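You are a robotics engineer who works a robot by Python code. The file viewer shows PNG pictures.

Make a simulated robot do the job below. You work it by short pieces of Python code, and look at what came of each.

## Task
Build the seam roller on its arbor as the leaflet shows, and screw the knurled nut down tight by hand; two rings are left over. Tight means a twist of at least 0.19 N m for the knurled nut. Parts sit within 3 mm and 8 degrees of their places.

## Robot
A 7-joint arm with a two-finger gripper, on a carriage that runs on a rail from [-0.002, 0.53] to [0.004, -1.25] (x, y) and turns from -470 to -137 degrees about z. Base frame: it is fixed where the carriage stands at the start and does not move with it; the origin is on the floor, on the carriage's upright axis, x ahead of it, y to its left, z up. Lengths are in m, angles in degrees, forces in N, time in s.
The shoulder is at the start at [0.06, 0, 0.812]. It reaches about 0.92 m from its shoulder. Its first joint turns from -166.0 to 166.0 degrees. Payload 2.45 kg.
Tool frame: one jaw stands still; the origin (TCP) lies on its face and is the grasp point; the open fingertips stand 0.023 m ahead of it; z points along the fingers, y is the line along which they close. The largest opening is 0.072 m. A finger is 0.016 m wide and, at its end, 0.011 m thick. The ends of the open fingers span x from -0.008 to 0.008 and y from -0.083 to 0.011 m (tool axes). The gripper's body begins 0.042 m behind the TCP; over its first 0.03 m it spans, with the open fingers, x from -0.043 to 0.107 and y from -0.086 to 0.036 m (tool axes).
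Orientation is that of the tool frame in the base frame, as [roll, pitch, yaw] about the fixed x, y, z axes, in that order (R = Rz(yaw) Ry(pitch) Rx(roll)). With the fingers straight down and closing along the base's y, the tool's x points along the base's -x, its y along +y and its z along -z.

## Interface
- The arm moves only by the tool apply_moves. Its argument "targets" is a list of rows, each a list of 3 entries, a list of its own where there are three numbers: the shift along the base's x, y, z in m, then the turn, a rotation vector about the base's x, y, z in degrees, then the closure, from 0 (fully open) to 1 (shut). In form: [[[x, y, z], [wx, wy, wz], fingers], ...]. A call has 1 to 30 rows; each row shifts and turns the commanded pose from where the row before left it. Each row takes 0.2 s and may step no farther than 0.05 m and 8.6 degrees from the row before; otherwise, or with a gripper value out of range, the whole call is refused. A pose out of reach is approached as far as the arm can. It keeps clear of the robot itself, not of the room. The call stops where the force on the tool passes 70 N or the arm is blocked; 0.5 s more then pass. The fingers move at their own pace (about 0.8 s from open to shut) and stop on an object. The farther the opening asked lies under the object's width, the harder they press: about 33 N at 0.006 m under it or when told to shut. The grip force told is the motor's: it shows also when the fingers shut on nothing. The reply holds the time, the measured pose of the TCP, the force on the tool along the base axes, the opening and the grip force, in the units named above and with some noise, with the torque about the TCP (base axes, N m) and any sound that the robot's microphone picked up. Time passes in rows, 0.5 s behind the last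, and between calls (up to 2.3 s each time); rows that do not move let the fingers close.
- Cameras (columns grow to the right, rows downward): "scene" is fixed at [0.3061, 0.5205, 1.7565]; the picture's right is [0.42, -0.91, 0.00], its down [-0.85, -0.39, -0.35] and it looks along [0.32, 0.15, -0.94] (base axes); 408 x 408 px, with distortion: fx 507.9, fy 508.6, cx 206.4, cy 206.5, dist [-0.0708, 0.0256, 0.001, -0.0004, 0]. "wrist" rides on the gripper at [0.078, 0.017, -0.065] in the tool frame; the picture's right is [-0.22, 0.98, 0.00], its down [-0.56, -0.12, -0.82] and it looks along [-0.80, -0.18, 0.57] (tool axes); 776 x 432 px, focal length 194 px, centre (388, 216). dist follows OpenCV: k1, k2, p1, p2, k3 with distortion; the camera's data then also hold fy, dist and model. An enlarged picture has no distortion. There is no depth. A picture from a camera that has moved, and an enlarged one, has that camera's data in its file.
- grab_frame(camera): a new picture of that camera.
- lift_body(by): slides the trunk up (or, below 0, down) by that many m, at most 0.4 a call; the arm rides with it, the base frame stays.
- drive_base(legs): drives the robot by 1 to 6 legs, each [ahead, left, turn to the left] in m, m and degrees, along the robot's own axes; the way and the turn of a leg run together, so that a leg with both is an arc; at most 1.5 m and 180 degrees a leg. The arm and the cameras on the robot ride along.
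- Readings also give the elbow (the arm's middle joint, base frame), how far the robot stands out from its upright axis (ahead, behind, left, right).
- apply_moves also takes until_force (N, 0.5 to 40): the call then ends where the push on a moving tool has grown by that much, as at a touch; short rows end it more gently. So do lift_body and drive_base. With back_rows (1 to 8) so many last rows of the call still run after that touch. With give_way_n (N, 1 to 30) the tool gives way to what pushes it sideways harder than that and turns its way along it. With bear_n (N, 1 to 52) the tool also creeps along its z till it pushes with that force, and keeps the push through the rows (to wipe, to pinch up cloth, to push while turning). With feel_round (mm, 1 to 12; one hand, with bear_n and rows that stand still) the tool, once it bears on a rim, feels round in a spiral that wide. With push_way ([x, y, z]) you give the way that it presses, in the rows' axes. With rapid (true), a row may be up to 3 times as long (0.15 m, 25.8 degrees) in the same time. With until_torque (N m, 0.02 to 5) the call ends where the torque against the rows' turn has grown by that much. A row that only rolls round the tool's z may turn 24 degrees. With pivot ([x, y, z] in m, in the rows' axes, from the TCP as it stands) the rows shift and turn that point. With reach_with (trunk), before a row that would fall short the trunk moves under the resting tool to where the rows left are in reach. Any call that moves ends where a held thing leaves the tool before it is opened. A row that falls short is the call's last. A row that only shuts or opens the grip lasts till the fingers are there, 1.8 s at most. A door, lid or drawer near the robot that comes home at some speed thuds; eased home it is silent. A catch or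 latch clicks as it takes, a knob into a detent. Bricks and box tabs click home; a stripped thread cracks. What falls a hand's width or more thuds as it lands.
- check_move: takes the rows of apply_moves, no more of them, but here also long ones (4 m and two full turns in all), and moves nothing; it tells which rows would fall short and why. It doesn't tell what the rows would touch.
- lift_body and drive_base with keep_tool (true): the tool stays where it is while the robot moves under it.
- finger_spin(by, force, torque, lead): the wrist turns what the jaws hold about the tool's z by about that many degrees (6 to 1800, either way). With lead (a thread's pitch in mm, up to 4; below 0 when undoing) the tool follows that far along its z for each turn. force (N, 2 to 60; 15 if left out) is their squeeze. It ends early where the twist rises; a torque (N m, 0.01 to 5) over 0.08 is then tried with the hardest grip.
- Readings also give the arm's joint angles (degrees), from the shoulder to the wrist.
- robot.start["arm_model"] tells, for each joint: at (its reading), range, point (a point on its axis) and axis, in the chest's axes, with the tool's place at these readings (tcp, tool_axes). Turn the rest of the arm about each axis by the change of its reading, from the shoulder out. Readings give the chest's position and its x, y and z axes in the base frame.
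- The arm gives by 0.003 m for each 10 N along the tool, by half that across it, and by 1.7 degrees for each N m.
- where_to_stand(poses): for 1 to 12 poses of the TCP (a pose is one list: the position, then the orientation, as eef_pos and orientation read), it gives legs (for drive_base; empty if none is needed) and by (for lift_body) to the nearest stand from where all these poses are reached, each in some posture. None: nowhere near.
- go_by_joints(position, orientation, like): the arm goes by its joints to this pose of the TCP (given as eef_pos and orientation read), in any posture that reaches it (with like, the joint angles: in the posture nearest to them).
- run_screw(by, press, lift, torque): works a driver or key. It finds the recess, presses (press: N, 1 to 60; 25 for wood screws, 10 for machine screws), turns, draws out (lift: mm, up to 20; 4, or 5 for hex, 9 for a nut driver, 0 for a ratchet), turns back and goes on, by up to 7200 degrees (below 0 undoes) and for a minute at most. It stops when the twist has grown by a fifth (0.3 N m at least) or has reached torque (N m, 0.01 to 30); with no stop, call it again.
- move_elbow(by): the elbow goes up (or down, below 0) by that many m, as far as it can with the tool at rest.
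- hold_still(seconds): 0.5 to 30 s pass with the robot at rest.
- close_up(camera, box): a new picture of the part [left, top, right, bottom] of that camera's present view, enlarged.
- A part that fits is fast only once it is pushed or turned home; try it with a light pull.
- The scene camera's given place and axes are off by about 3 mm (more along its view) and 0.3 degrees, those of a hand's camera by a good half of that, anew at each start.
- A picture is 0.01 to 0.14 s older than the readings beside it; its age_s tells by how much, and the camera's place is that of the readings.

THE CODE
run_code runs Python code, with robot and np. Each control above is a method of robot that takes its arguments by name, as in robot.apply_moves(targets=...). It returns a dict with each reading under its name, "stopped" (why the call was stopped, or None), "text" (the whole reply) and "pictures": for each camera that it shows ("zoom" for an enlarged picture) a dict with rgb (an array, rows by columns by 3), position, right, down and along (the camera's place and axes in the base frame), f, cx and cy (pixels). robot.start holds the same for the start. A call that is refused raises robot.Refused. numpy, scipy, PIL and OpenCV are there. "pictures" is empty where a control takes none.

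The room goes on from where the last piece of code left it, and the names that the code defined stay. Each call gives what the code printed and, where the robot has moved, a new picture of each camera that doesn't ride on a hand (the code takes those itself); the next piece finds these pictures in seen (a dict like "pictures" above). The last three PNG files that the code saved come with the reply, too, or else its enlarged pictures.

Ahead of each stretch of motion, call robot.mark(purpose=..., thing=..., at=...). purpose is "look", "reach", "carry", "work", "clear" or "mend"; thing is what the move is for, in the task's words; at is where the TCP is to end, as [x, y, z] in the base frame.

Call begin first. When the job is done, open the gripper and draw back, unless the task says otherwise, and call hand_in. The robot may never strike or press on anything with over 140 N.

Request:
begin()

```text
The code runs in /workdir/runs/start0.
time_s: 0.0
eef_pos: [0.4066, 0.347, 1.1545]
orientation: [179.8, 0.0, 180.0]
force: [1.1, 0.2, 0.5]
moment: [-0.02, 0.02, -0.01]
opening: 0.0719
finger_force: 0.0
joint angles: [-44.6, 26.7, 1.2, 36.7, -69.6, 158.3, -23.5]
elbow: [0.2123, 0.1539, 1.1584]
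trunk travel left (down, up): [-0.295, 0.295]
robot x, y, heading: [0.0004, -0.0006, -0.1]
stands out: [0.464, 0.228, 0.741, 1.46]
chest position: [-0.001, 0.0004, 0.8127]
chest axes: [[1.0, 0.0, 0.0], [0.0, 1.0, 0.0], [0.0, 0.0, 1.0]]
at 0 s; pictures: scene
```

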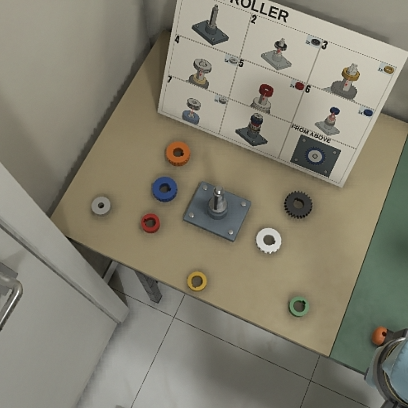

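```python
from PIL import Image
import json
print({k:(v if k not in('pictures',) else list(v)) for k,v in robot.start.items()})
def save(p,n,s=1):
    im=Image.fromarray(p['rgb'])
    if s!=1: im=im.resize((int(im.width*s),int(im.height*s)),Image.LANCZOS)
    im.save(n)
r=robot.close_up(camera='scene',box=[150,0,408,200])
z=r['pictures']['zoom'];print({k:(v if k!='rgb' else v.shape) for k,v in z.items()})
save(z,'a.png',2)
r=robot.close_up(camera='scene',box=[70,110,330,330]);save(r['pictures']['zoom'],'b.png',2)
r=robot.grab_frame(camera='wrist');save(r['pictures']['wrist'],'c.png',1.5)
print({k:(v if k!='rgb' else v.shape) for k,v in r['pictures']['wrist'].items()})
```

```text
{'stopped': None, 'text': 'time_s: 0.0\neef_pos: [0.4066, 0.347, 1.1545]\norientation: [179.8, 0.0, 180.0]\nforce: [1.1, 0.2, 0.5]\nmoment: [-0.02, 0.02, -0.01]\nopening: 0.0719\nfinger_force: 0.0\njoint angles: [-44.6, 26.7, 1.2, 36.7, -69.6, 158.3, -23.5]\nelbow: [0.2123, 0.1539, 1.1584]\ntrunk travel left (down, up): [-0.295, 0.295]\nrobot x, y, heading: [0.0004, -0.0006, -0.1]\nstands out: [0.464, 0.228, 0.741, 1.46]\nchest position: [-0.001, 0.0004, 0.8127]\nchest axes: [[1.0, 0.0, 0.0], [0.0, 1.0, 0.0], [0.0, 0.0, 1.0]]', 'time_s': 0.0, 'eef_pos': [0.4066, 0.347, 1.1545], 'orientation': [179.8, 0.0, 180.0], 'force': [1.1, 0.2, 0.5], 'moment': [-0.02, 0.02, -0.01], 'opening': 0.0719, 'finger_force': 0.0, 'joint angles': [-44.6, 26.7, 1.2, 36.7, -69.6, 158.3, -23.5], 'elbow': [0.2123, 0.1539, 1.1584], 'trunk travel left (down, up)': [-0.295, 0.295], 'robot x, y, heading': [0.0004, -0.0006, -0.1], 'stands out': [0.464, 0.228, 0.741, 1.46], 'chest position': [-0.001, 0.0004, 0.8127], 'chest axes': [[1.0, 0.0, 0.0], [0.0, 1.0, 0.0], [0.0, 0.0, 1.0]], 'pictures': ['scene', 'wrist'], 'arm_model':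 {'at': [-44.57, 26.72, 1.25, 36.7, -69.59, 158.27, -23.52], 'range': [[-164.0, 164.0], [-84.0, 118.0], [-147.0, 147.0], [2.0, 147.0], [-164.0, 164.0], [-164.0, 164.0], [-172.0, 172.0]], 'point': [[0.06, 0.0, -0.1684], [0.06, 0.0, 0.0], [0.099, 0.0384, 0.1088], [0.2138, 0.1527, 0.3453], [0.2672, 0.2062, 0.426], [0.4055, 0.3466, 0.5246], [0.4056, 0.3467, 0.4546]], 'axis': [[0.0, 0.0, -1.0], [-0.7018, 0.7124, 0.0], [0.3203, 0.3156, 0.8932], [-0.7155, 0.6985, 0.0098], [0.6279, 0.6369, 0.4474], [0.3465, 0.7943, -0.499], [0.0003, 0.0014, -1.0]], 'slides': [False, False, False, False, False, False, False], 'tcp': [0.4056, 0.3469, 0.343], 'tool_axes': [[-1.0, 0.001, -0.0003], [0.001, 1.0, 0.0014], [0.0003, 0.0014, -1.0]]}}
{'position': array([0.3061, 0.5205, 1.7565]), 'right': array([ 0.4182, -0.9084,  0.    ]), 'down': array([-0.851 , -0.3918, -0.3496]), 'along': array([ 0.3176,  0.1462, -0.9369]), 'f': 787.2, 'cx': 88.4, 'cy': 329.4, 'age_s': 0.12, 'rgb': (408, 408, 3)}
{'position': array([0.3285, 0.3633, 1.222 ]), 'right': array([0.2189, 0.9757, 0.0028]), 'down': array([ 0.5587, -0.1277,  0.8195]), 'along': array([ 0.7999, -0.1778, -0.5731]), 'f': 193.5, 'cx': 388.0, 'cy': 216.0, 'age_s': 0.122, 'rgb': (432, 776, 3)}
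at 0 s; pictures: a.png, b.png, c.png
```

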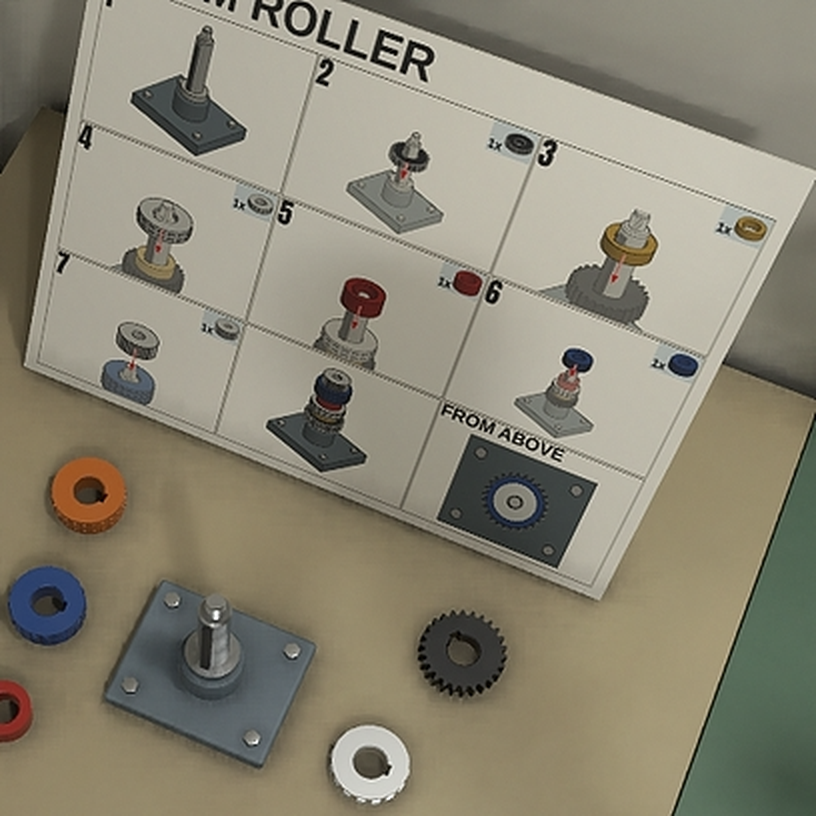

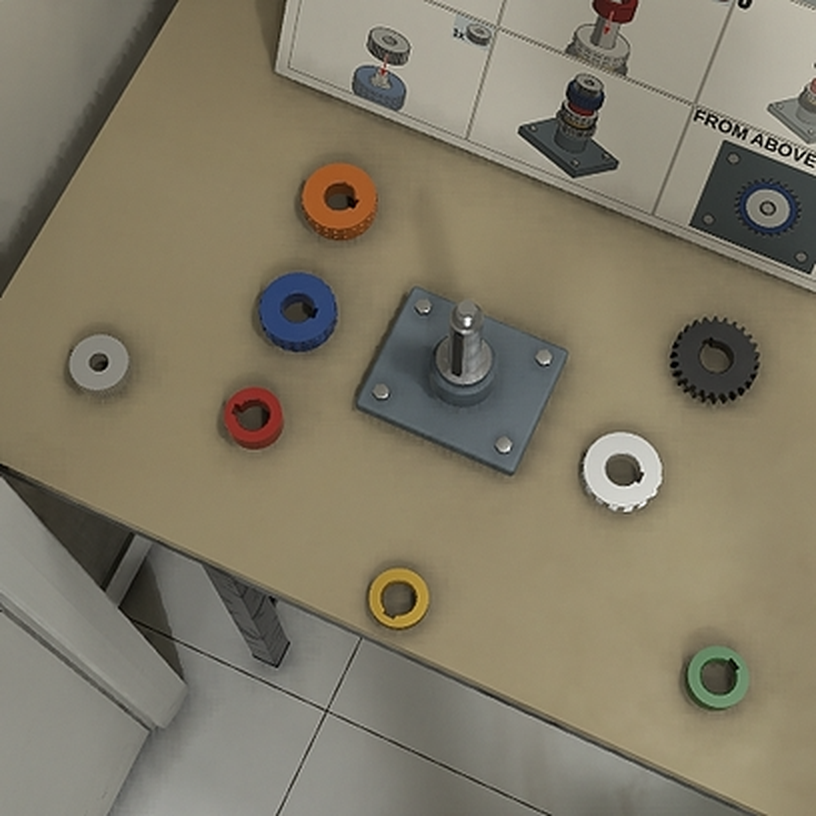

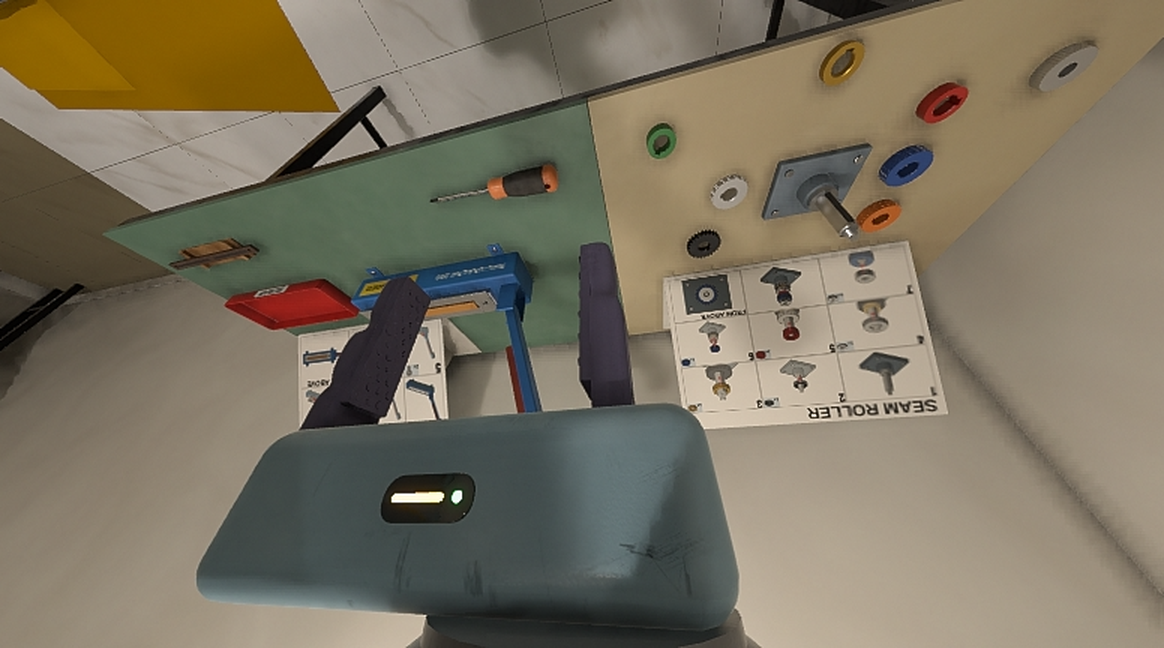

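```python
def zoom(cam,box):
    return robot.close_up(camera=cam,box=[float(b) for b in box])['pictures']['zoom']
def zc(cam,u,v,h):
    return zoom(cam,[u-h,v-h,u+h,v+h])
def tile(ps,n,name,s=1):
    ims=[p['rgb'] if isinstance(p,dict) else p for p in ps]
    H=max(i.shape[0] for i in ims);W=max(i.shape[1] for i in ims)
    rows=(len(ims)+n-1)//n
    o=np.zeros((H*rows,W*n,3),np.uint8)
    for k,i in enumerate(ims):
        o[k//n*H:k//n*H+i.shape[0],k%n*W:k%n*W+i.shape[1]]=i
    im=Image.fromarray(o)
    if s!=1: im=im.resize((int(im.width*s),int(im.height*s)),Image.LANCZOS)
    im.save(name)
tile([zc('scene',*c) for c in [(212,34,34),(290,52,36),(358,78,38),(208,72,34)]],2,'a.png',1.5)
tile([zc('scene',*c) for c in [(275,95,34),(342,120,36),(200,108,32),(252,128,30)]],2,'b.png',1.5)
tile([zc('scene',*c) for c in [(315,155,32),(217,208,36)]],2,'c.png',1.5)
```

```text
at 0 s; pictures: a.png, b.png, c.png
```

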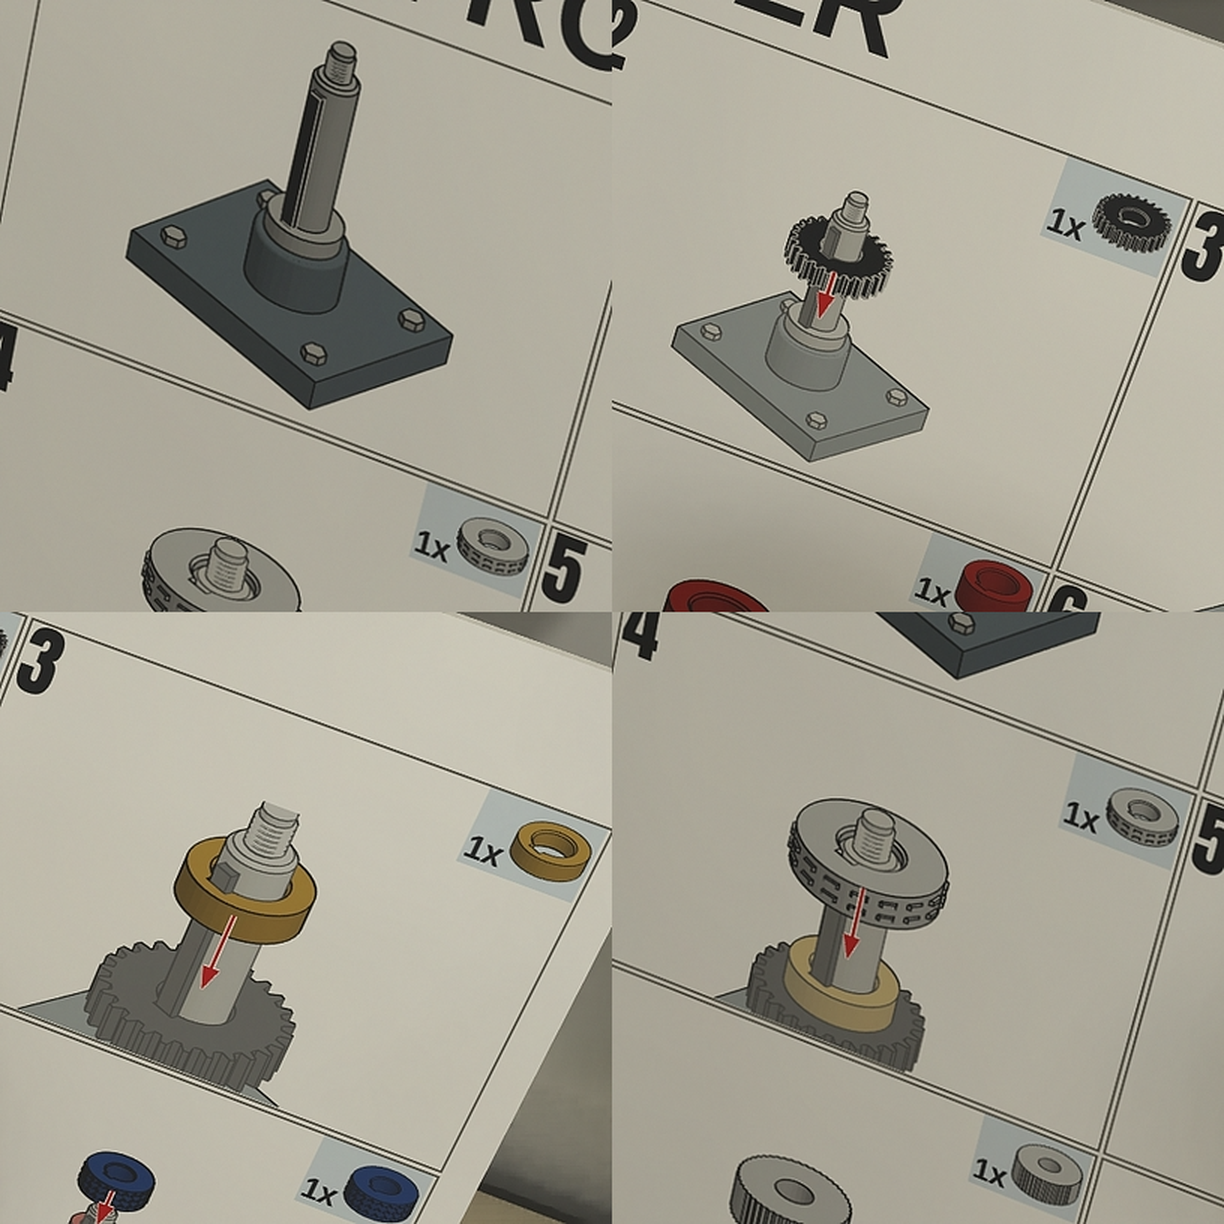

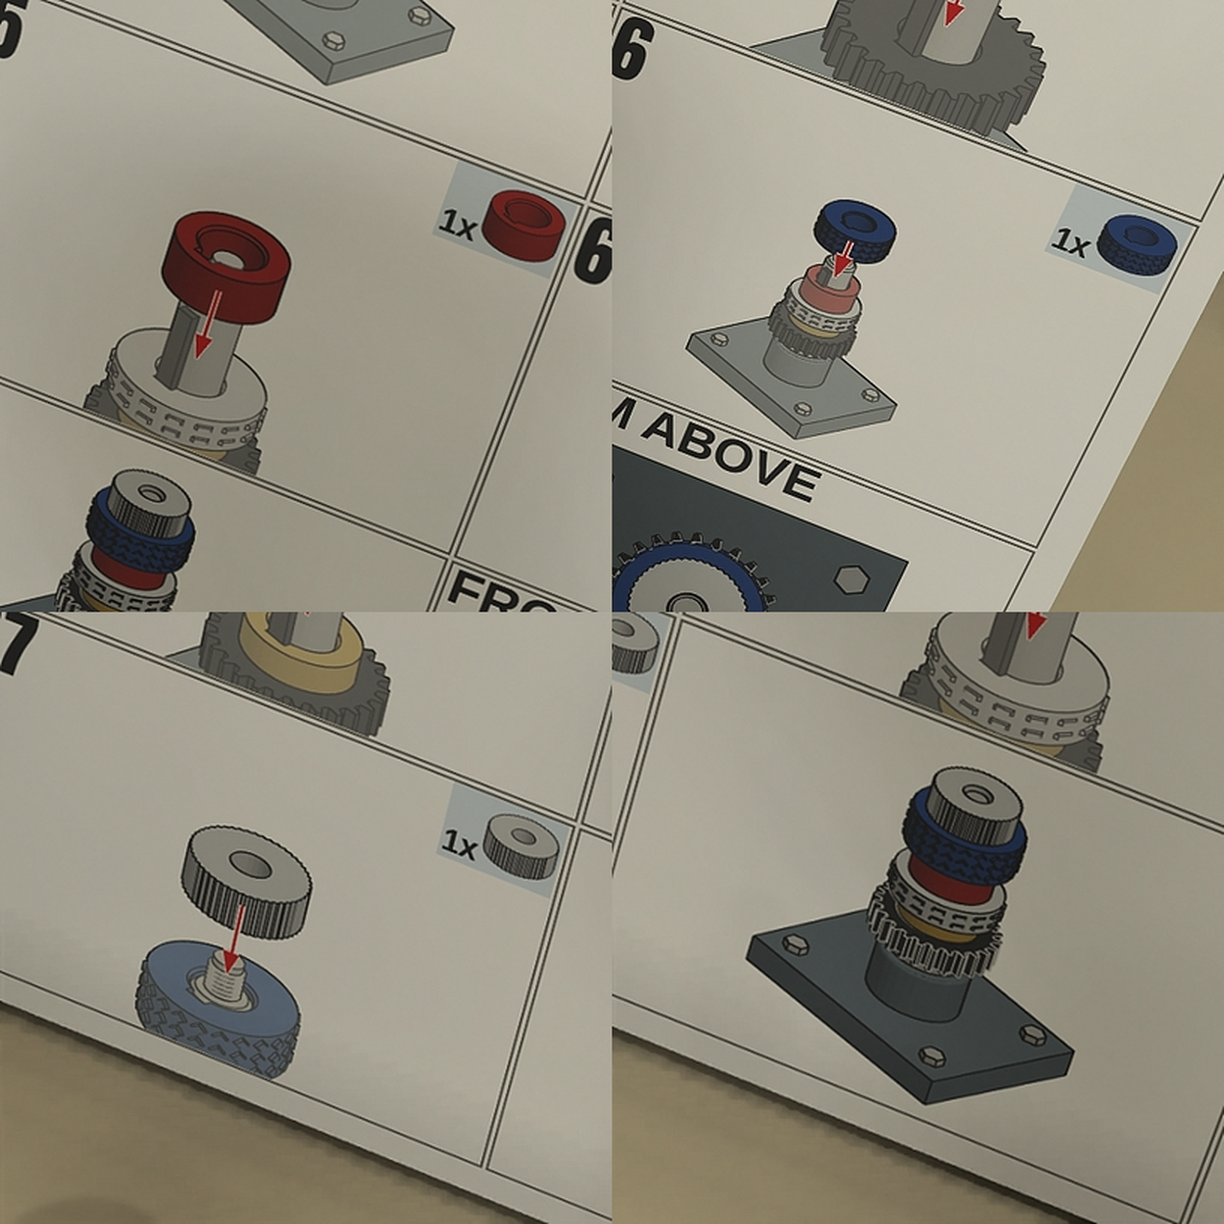

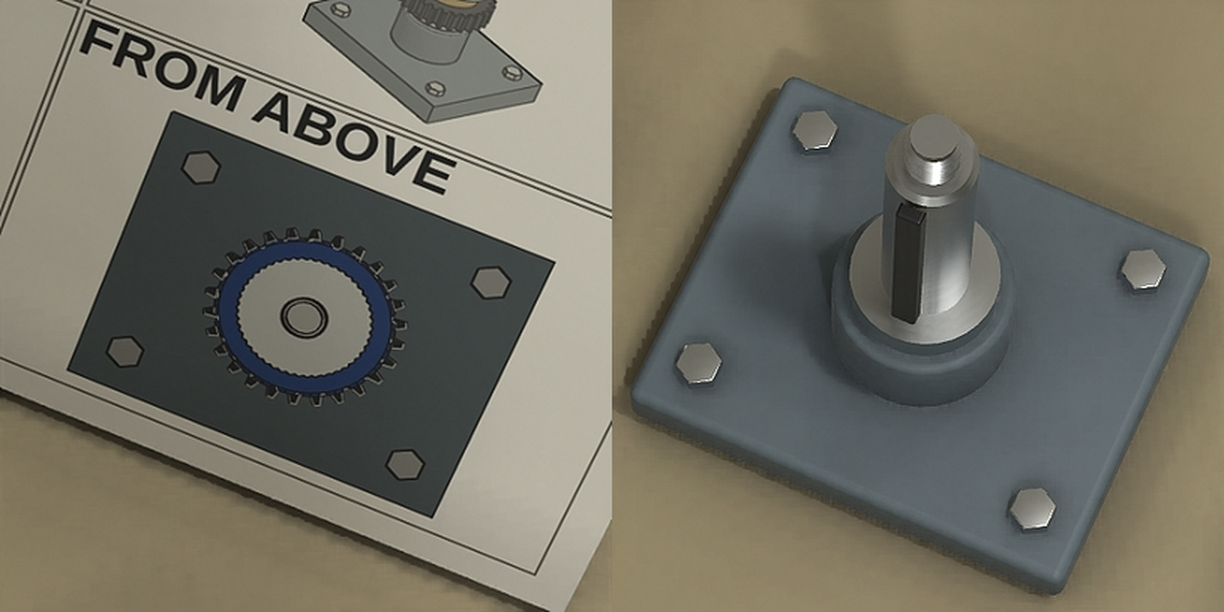

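```python
SC=dict(black=(298,204),yellow=(197,281),white=(268,240),red=(150,223),blue=(164,189),nut=(100,205),orange=(178,153),green=(299,306),arbor=(218,201))
S0={k:zc('scene',*v,22) for k,v in SC.items()}
tile(list(S0.values()),3,'a.png',1.2)
WC=dict(black=(469,162),yellow=(561,42),white=(486,128),red=(628,69),blue=(604,110),nut=(709,44),orange=(586,144),green=(441,94),arbor=(548,128))
W0={k:zoom('wrist',[v[0]-h,v[1]-h*432/776,v[0]+h,v[1]+h*432/776]) for k,v in WC.items() for h in [64 if k=='arbor' else 40]}
print(W0['red']['rgb'].shape)
tile([W0[k] for k in ['black','yellow','white','red','blue','nut']],2,'b.png')
tile([W0[k] for k in ['arbor']],1,'c.png',2)
```

```text
(432, 776, 3)
at 0 s; pictures: a.png, b.png, c.png
```

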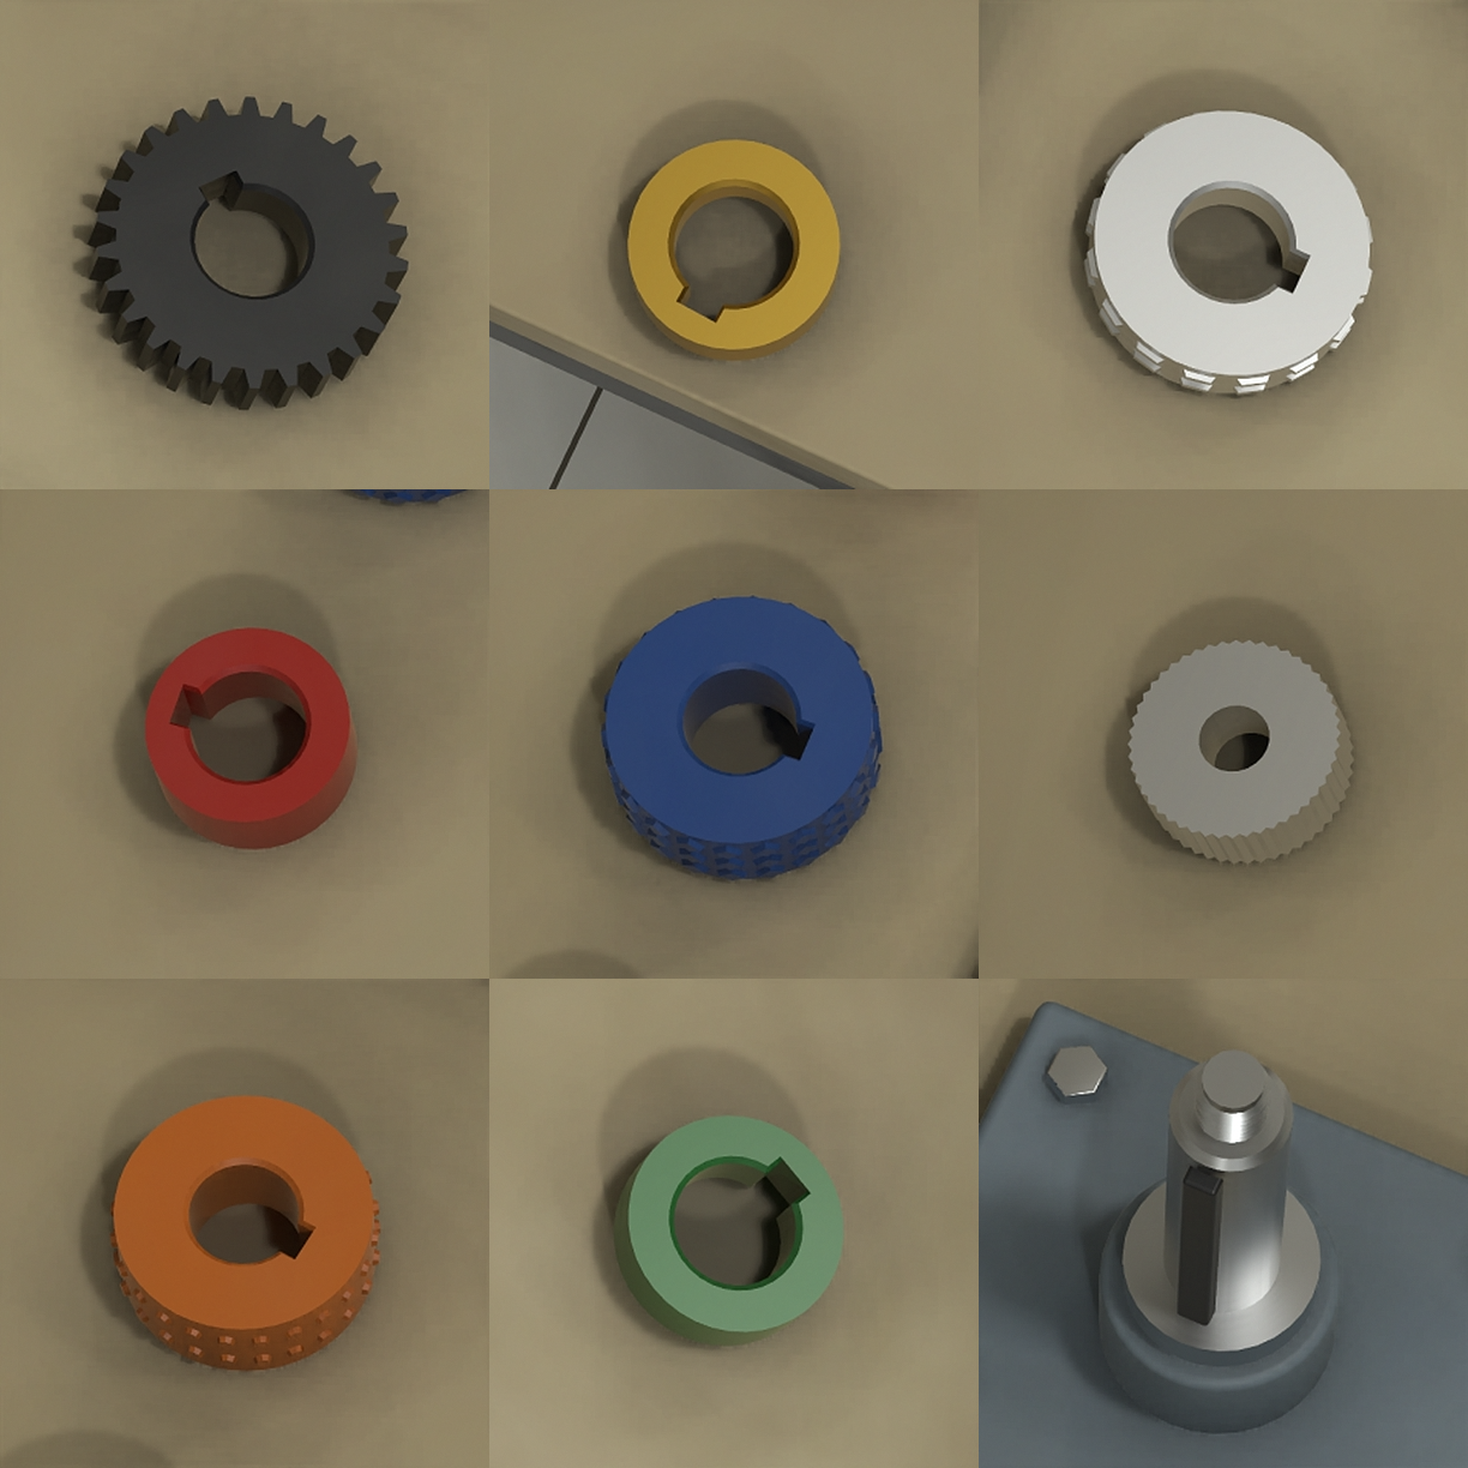

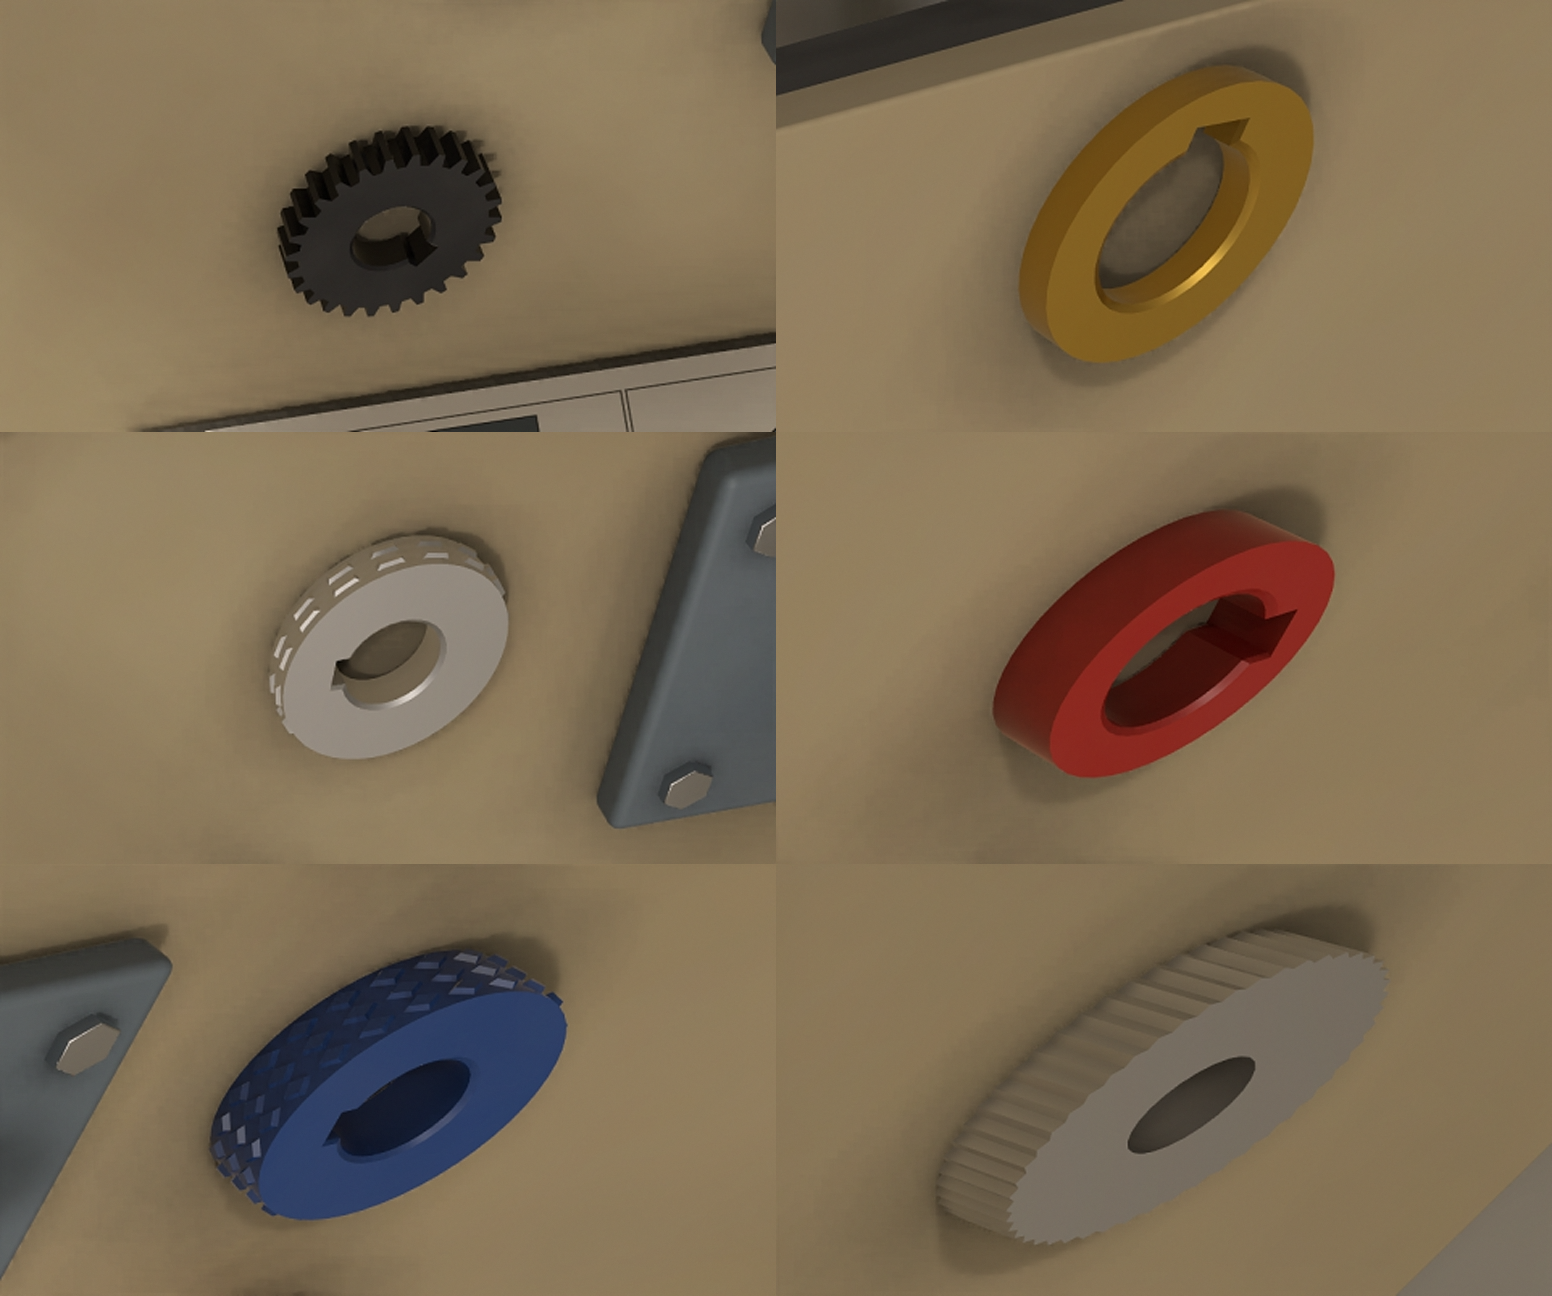

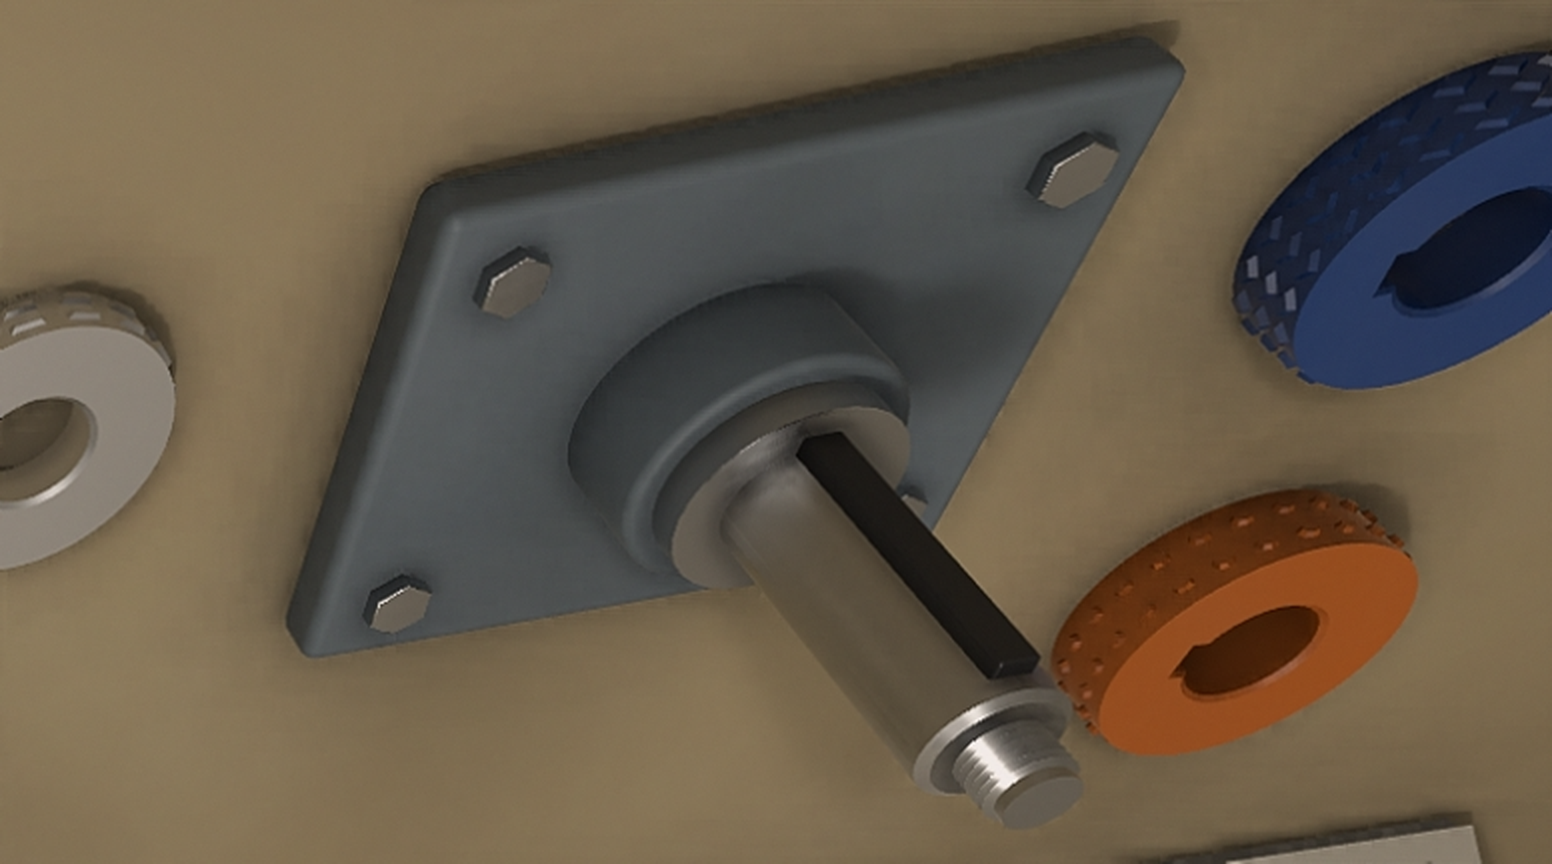

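```python
import cv2
from scipy.spatial.transform import Rotation as Rot
from scipy.optimize import least_squares
np.set_printoptions(precision=4,suppress=True,linewidth=160)
def ray(p,u,v):
    d=np.array(p['along'])+np.array(p['right'])*(u-p['cx'])/p['f']+np.array(p['down'])*(v-p['cy'])/p['f']
    return np.array(p['position']),d/np.linalg.norm(d)
def proj(p,X):
    X=np.atleast_2d(X)-np.array(p['position'])
    z=X@np.array(p['along'])
    return np.c_[p['cx']+p['f']*(X@np.array(p['right']))/z,p['cy']+p['f']*(X@np.array(p['down']))/z]
def onz(p,u,v,z):
    o,d=ray(p,u,v);return o+d*(z-o[2])/d[2]
def tri(*rs):
    A=np.zeros((3,3));b=np.zeros(3)
    for o,d in rs:
        M=np.eye(3)-np.outer(d,d);A+=M;b+=M@o
    X=np.linalg.solve(A,b)
    return X,[round(float(np.linalg.norm(np.cross(X-o,d)))*1000,2) for o,d in rs]
ks=list(SC)
def sp(k,u,v):
    i=ks.index(k);return ray(S0[k],u/1.2-408*(i%3),v/1.2-408*(i//3))
kw=['black','yellow','white','red','blue','nut']
def wp(k,u,v):
    if k=='arbor': return ray(W0[k],u/2,v/2)
    i=kw.index(k);return ray(W0[k],u-776*(i%2),v-432*(i//2))
for k,a,b in [('black',(199,188),(437,247)),('black',(236,170),(418,266)),('yellow',(677,301),(1250,118)),('yellow',(717,322),(1197,128)),
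  ('white',(1310,257),(331,689)),('white',(1293,294),(337,662)),('red',(186,684),(1272,657)),('red',(169,723),(1297,610)),('blue',(815,725),(323,1146)),('blue',(801,761),(342,1113)),('nut',(1234,738),(1191,1105)),('arbor',(1232,1078),(1041,803))]:
    print(k,tri(sp(k,*a),wp(k,*b)))
print({k:(v if k!='rgb' else v.shape) for k,v in S0['red'].items()})
print({k:(v if k!='rgb' else v.shape) for k,v in W0['red'].items()})
```

```text
black (array([0.7139, 0.5141, 0.8162]), [2.06, 2.06])
black (array([0.7195, 0.5095, 0.8168]), [1.8, 1.8])
yellow (array([0.4716, 0.6259, 0.8106]), [1.32, 1.32])
yellow (array([0.4712, 0.6182, 0.8104]), [1.29, 1.29])
white (array([0.6179, 0.5146, 0.815 ]), [1.79, 1.79])
white (array([0.6104, 0.5147, 0.8158]), [1.97, 1.97])
red (array([0.5519, 0.7655, 0.819 ]), [1.22, 1.22])
red (array([0.5447, 0.7651, 0.818 ]), [1.46, 1.46])
blue (array([0.6309, 0.7459, 0.8208]), [1.62, 1.62])
blue (array([0.6235, 0.7451, 0.821 ]), [1.54, 1.54])
nut (array([0.541 , 0.8582, 0.816 ]), [1.31, 1.31])
arbor (array([0.6289, 0.6435, 0.9294]), [1.73, 1.73])
{'position': array([0.3061, 0.5205, 1.7565]), 'right': array([ 0.4182, -0.9084,  0.    ]), 'down': array([-0.851 , -0.3918, -0.3496]), 'along': array([ 0.3176,  0.1462, -0.9369]), 'f': 4690.6, 'cx': 725.4, 'cy': 51.3, 'age_s': 0.12, 'rgb': (408, 408, 3)}
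{'position': array([0.3285, 0.3633, 1.222 ]), 'right': array([0.2189, 0.9757, 0.0028]), 'down': array([ 0.5587, -0.1277,  0.8195]), 'along': array([ 0.7999, -0.1778, -0.5731]), 'f': 1874.4, 'cx': -1936.7, 'cy': 1639.9, 'age_s': 0.122, 'rgb': (432, 776, 3)}
at 0 s; pictures: none, as the robot has not moved
```

```python
for i in range(3):
    r=robot.grab_frame(camera='wrist');print({k:v for k,v in r.items() if k!='pictures'},{k:v for k,v in r['pictures']['wrist'].items() if k!='rgb'})
full=zoom('scene',[0,0,408,408]);save(full,'c.png',2)
print({k:v for k,v in full.items() if k!='rgb'})
for u,v,z in [(128,315,0),(50,222,0.803),(166,33,0.803),(158,114,.803),(343,187,.803),(330,356,.803)]: print(u,v,onz(full,u,v,z))
F1=zoom('wrist',[180,140,460,296]);save(F1,'a.png',2)
poses=[[0.707,0.53,0.83,180,0,180],[0.63,0.67,0.97,180,0,180],[0.54,0.88,0.83,180,0,180],[0.48,0.64,0.83,180,0,180]]
print(robot.where_to_stand(poses=poses))
```

```text
{'stopped': None, 'text': 'taken', 'taken': ''} {'position': array([0.3285, 0.3633, 1.222 ]), 'right': array([0.2189, 0.9757, 0.0028]), 'down': array([ 0.5587, -0.1277,  0.8195]), 'along': array([ 0.7999, -0.1778, -0.5731]), 'f': 193.5, 'cx': 388.0, 'cy': 216.0, 'age_s': 0.122}
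{'stopped': None, 'text': 'taken', 'taken': ''} {'position': array([0.3285, 0.3633, 1.222 ]), 'right': array([0.2189, 0.9757, 0.0028]), 'down': array([ 0.5587, -0.1277,  0.8195]), 'along': array([ 0.7999, -0.1778, -0.5731]), 'f': 193.5, 'cx': 388.0, 'cy': 216.0, 'age_s': 0.122}
{'stopped': None, 'text': 'taken', 'taken': ''} {'position': array([0.3285, 0.3633, 1.222 ]), 'right': array([0.2189, 0.9757, 0.0028]), 'down': array([ 0.5587, -0.1277,  0.8195]), 'along': array([ 0.7999, -0.1778, -0.5731]), 'f': 193.5, 'cx': 388.0, 'cy': 216.0, 'age_s': 0.122}
{'position': array([0.3061, 0.5205, 1.7565]), 'right': array([ 0.4182, -0.9084,  0.    ]), 'down': array([-0.851 , -0.3918, -0.3496]), 'along': array([ 0.3176,  0.1462, -0.9369]), 'f': 496.8, 'cx': 206.2, 'cy': 206.8, 'age_s': 0.12}
128 315 [0.4213 0.874  0.    ]
50 222 [0.4672 0.9429 0.803 ]
166 33 [0.9867 0.9381 0.803 ]
158 114 [0.7831 0.8569 0.803 ]
343 187 [0.7882 0.4293 0.803 ]
330 356 [0.4582 0.3394 0.803 ]
{'stopped': None, 'text': 'legs: [[-0.0018, 0.5278, 0.0]]\nby: 0.2', 'legs': [[-0.0018, 0.5278, 0.0]], 'by': 0.2, 'pictures': {}}
at 0 s; pictures: scene, c.png, a.png
```

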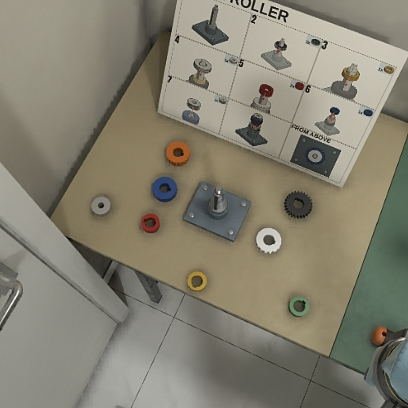

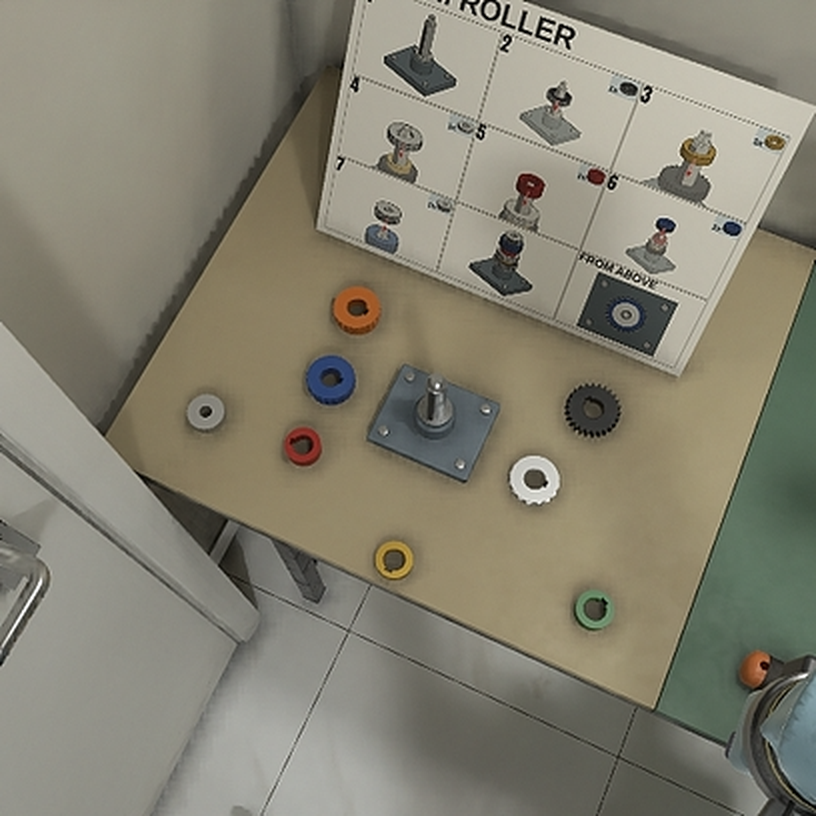

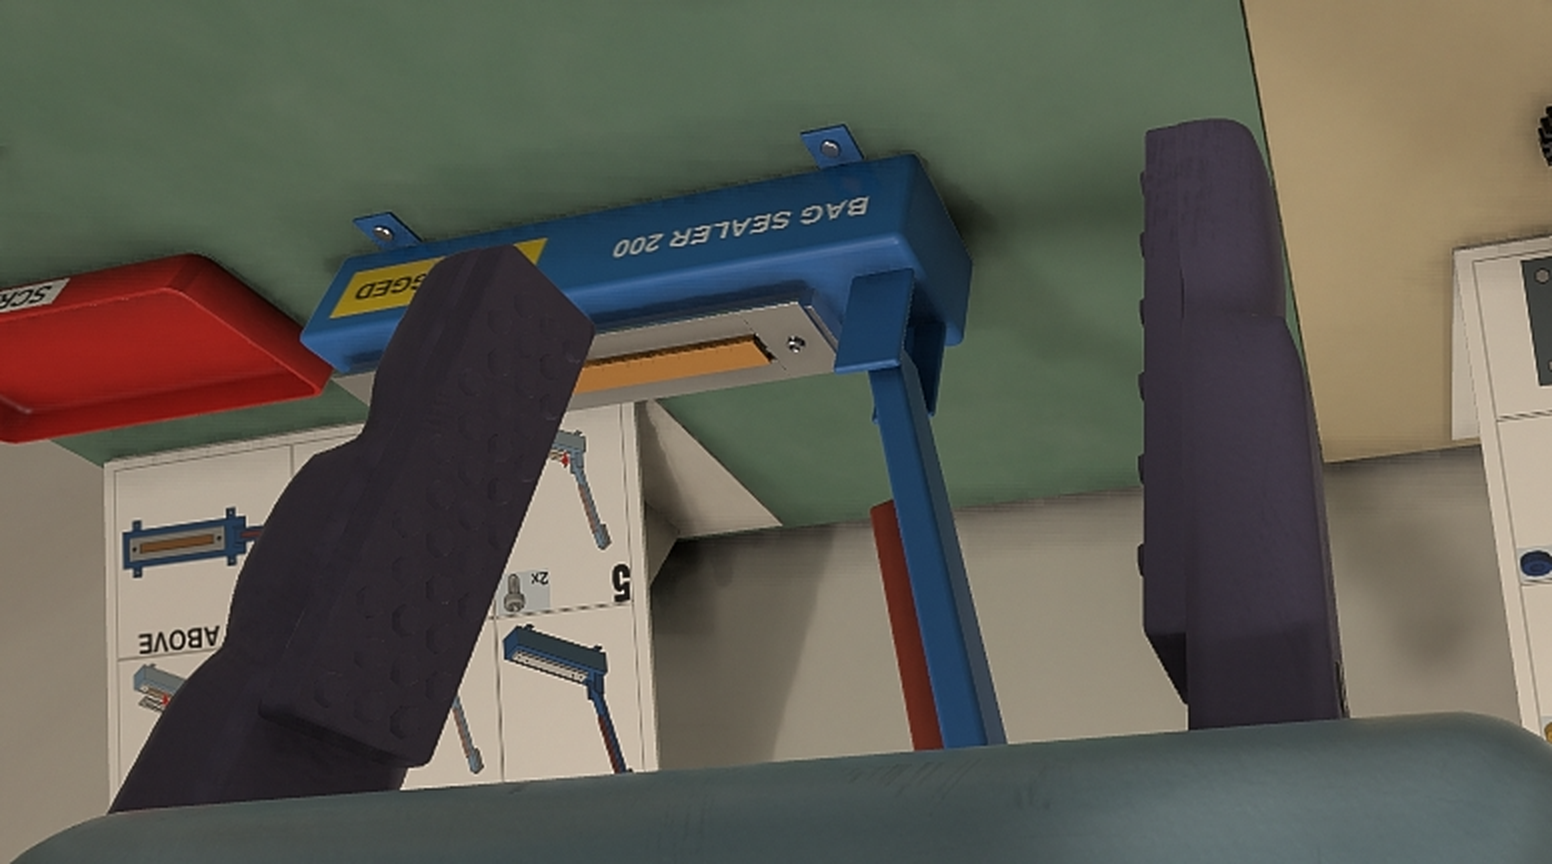

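```python
from scipy.ndimage import map_coordinates,gaussian_filter
def circ(c,r,a):
    a=np.radians(a);return np.c_[c[0]+r*np.cos(a),c[1]+r*np.sin(a),np.full(len(a),c[2])]
def edges(p,X,X2,k=6,sig=0.8,thr=1.5):
    if '_g' not in p: p['_g']=gaussian_filter(p['rgb'].astype(float),(sig,sig,0))
    g=p['_g'];uv=proj(p,X);t=proj(p,X2)-uv;t/=np.linalg.norm(t,axis=1)[:,None];n=np.c_[t[:,1],-t[:,0]]
    s=np.arange(-k-1,k+1.01,0.25);out=[];idx=[]
    for i,(q,nn,tt) in enumerate(zip(uv,n,t)):
        if not(k+2<q[0]<g.shape[1]-k-2 and k+2<q[1]<g.shape[0]-k-2): continue
        pr=0
        for o in(-1,0,1):
            P=q+np.outer(s,nn)+o*tt-0.5
            pr=pr+np.stack([map_coordinates(g[:,:,c],[P[:,1],P[:,0]],order=1) for c in range(3)],1)/3
        d=np.linalg.norm(pr[4:]-pr[:-4],axis=1);ss=s[2:-2];j=np.argmax(d)
        if d[j]<thr or j<2 or j>len(d)-3: continue
        w=d[j-2:j+3]-d[j-2:j+3].min()+1e-9
        out.append(q+nn*(w@ss[j-2:j+3])/w.sum());idx.append(i)
    return np.array(out).reshape(-1,2),np.array(idx,int)
def onzs(p,uv,z):
    d=np.array(p['along'])+np.outer((uv[:,0]-p['cx'])/p['f'],p['right'])+np.outer((uv[:,1]-p['cy'])/p['f'],p['down'])
    o=np.array(p['position']);return o+d*((z-o[2])/d[:,2])[:,None]
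def fitc(p,c,r,a=np.arange(0,360,3.),ks_=(8,4,2),fixr=False):
    c=np.array(c,float)
    for k in ks_:
        uv,_=edges(p,circ(c,r,a),circ(c,r,a+1),k)
        P=onzs(p,uv,c[2])
        f=lambda x:(np.hypot(P[:,0]-x[0],P[:,1]-x[1])-(r if fixr else x[2]))*1000
        s=least_squares(f,[c[0],c[1],r],loss='cauchy',f_scale=0.15,x_scale=1e-3)
        c[:2]=s.x[:2];r=r if fixr else s.x[2]
    res=f(s.x);ok=abs(res)<0.25
    return c,r,uv[ok],float(np.std(res[ok])),ok.sum()
def draw(p,curves,s=2,pts=None):
    im=cv2.resize(p['rgb'],None,fx=s,fy=s,interpolation=cv2.INTER_CUBIC)
    for X in curves:
        for q in proj(p,X)*s:
            if abs(q).max()<1e4: cv2.circle(im,(int(q[0]),int(q[1])),1,(0,255,0),-1)
    if pts is not None:
        for q in pts*s: cv2.circle(im,(int(q[0]),int(q[1])),1,(255,0,255),-1)
    return im
A=np.arange(0,360,6.)
init=dict(yellow=((734,244),(1180,222),.8105,.018),white=((1233,243),(396,662),.815,.025),red=((248,724),(1192,659),.8185,.018),blue=((739,719),(413,1105),.821,.025),nut=((1234,738),(1191,1105),.816,.0064))
out=[];OBS=[]
for k,(a,b,z,r) in init.items():
    for nm,p,(o,d) in [('s',S0[k],sp(k,*a)),('w0',W0[k],wp(k,*b))]:
        c=o+d*(z-o[2])/d[2]
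        c,rr,uv,sd,n=fitc(p,c,r);print(k,nm,c,round(rr*1000,2),round(sd,3),n)
        OBS.append((k,nm,p,uv))
        if nm=='s': out.append(draw(p,[circ(c,rr,A),circ([c[0],c[1],.803],rr,A)],1.5))
tile(out,3,'a.png')
SA=zc('scene',218,201,20);save(SA,'b.png',3)
R0=np.array(robot.start['arm_model']['tool_axes']).T
T0=np.array(F1['position'])-R0@np.array([.078,.017,-.065])
X=np.array([[x,y,z] for x in(-.008,.008) for y in(0,-.072) for z in np.linspace(-.023,.023,24)])
Image.fromarray(draw(F1,[T0+X@R0.T],2)).save('c.png');print(T0)
```

```text
yellow s [0.4833 0.6216 0.8105] 18.0 0.023 120
yellow w0 [0.486  0.6208 0.8105] 18.14 0.028 120
white s [0.6134 0.5291 0.815 ] 23.99 0.049 103
white w0 [0.6156 0.5264 0.815 ] 24.87 0.121 68
red s [0.5487 0.7527 0.8185] 18.0 0.033 120
red w0 [0.5514 0.7517 0.8185] 18.05 0.023 120
blue s [0.6247 0.7593 0.821 ] 23.96 0.057 103
blue w0 [0.6276 0.758  0.821 ] 24.05 0.032 118
nut s [0.5396 0.8583 0.816 ] 6.31 0.018 120
nut w0 [0.5424 0.858  0.816 ] 6.34 0.02 120
[0.4065 0.3463 1.157 ]
at 0 s; pictures: a.png, b.png, c.png
```

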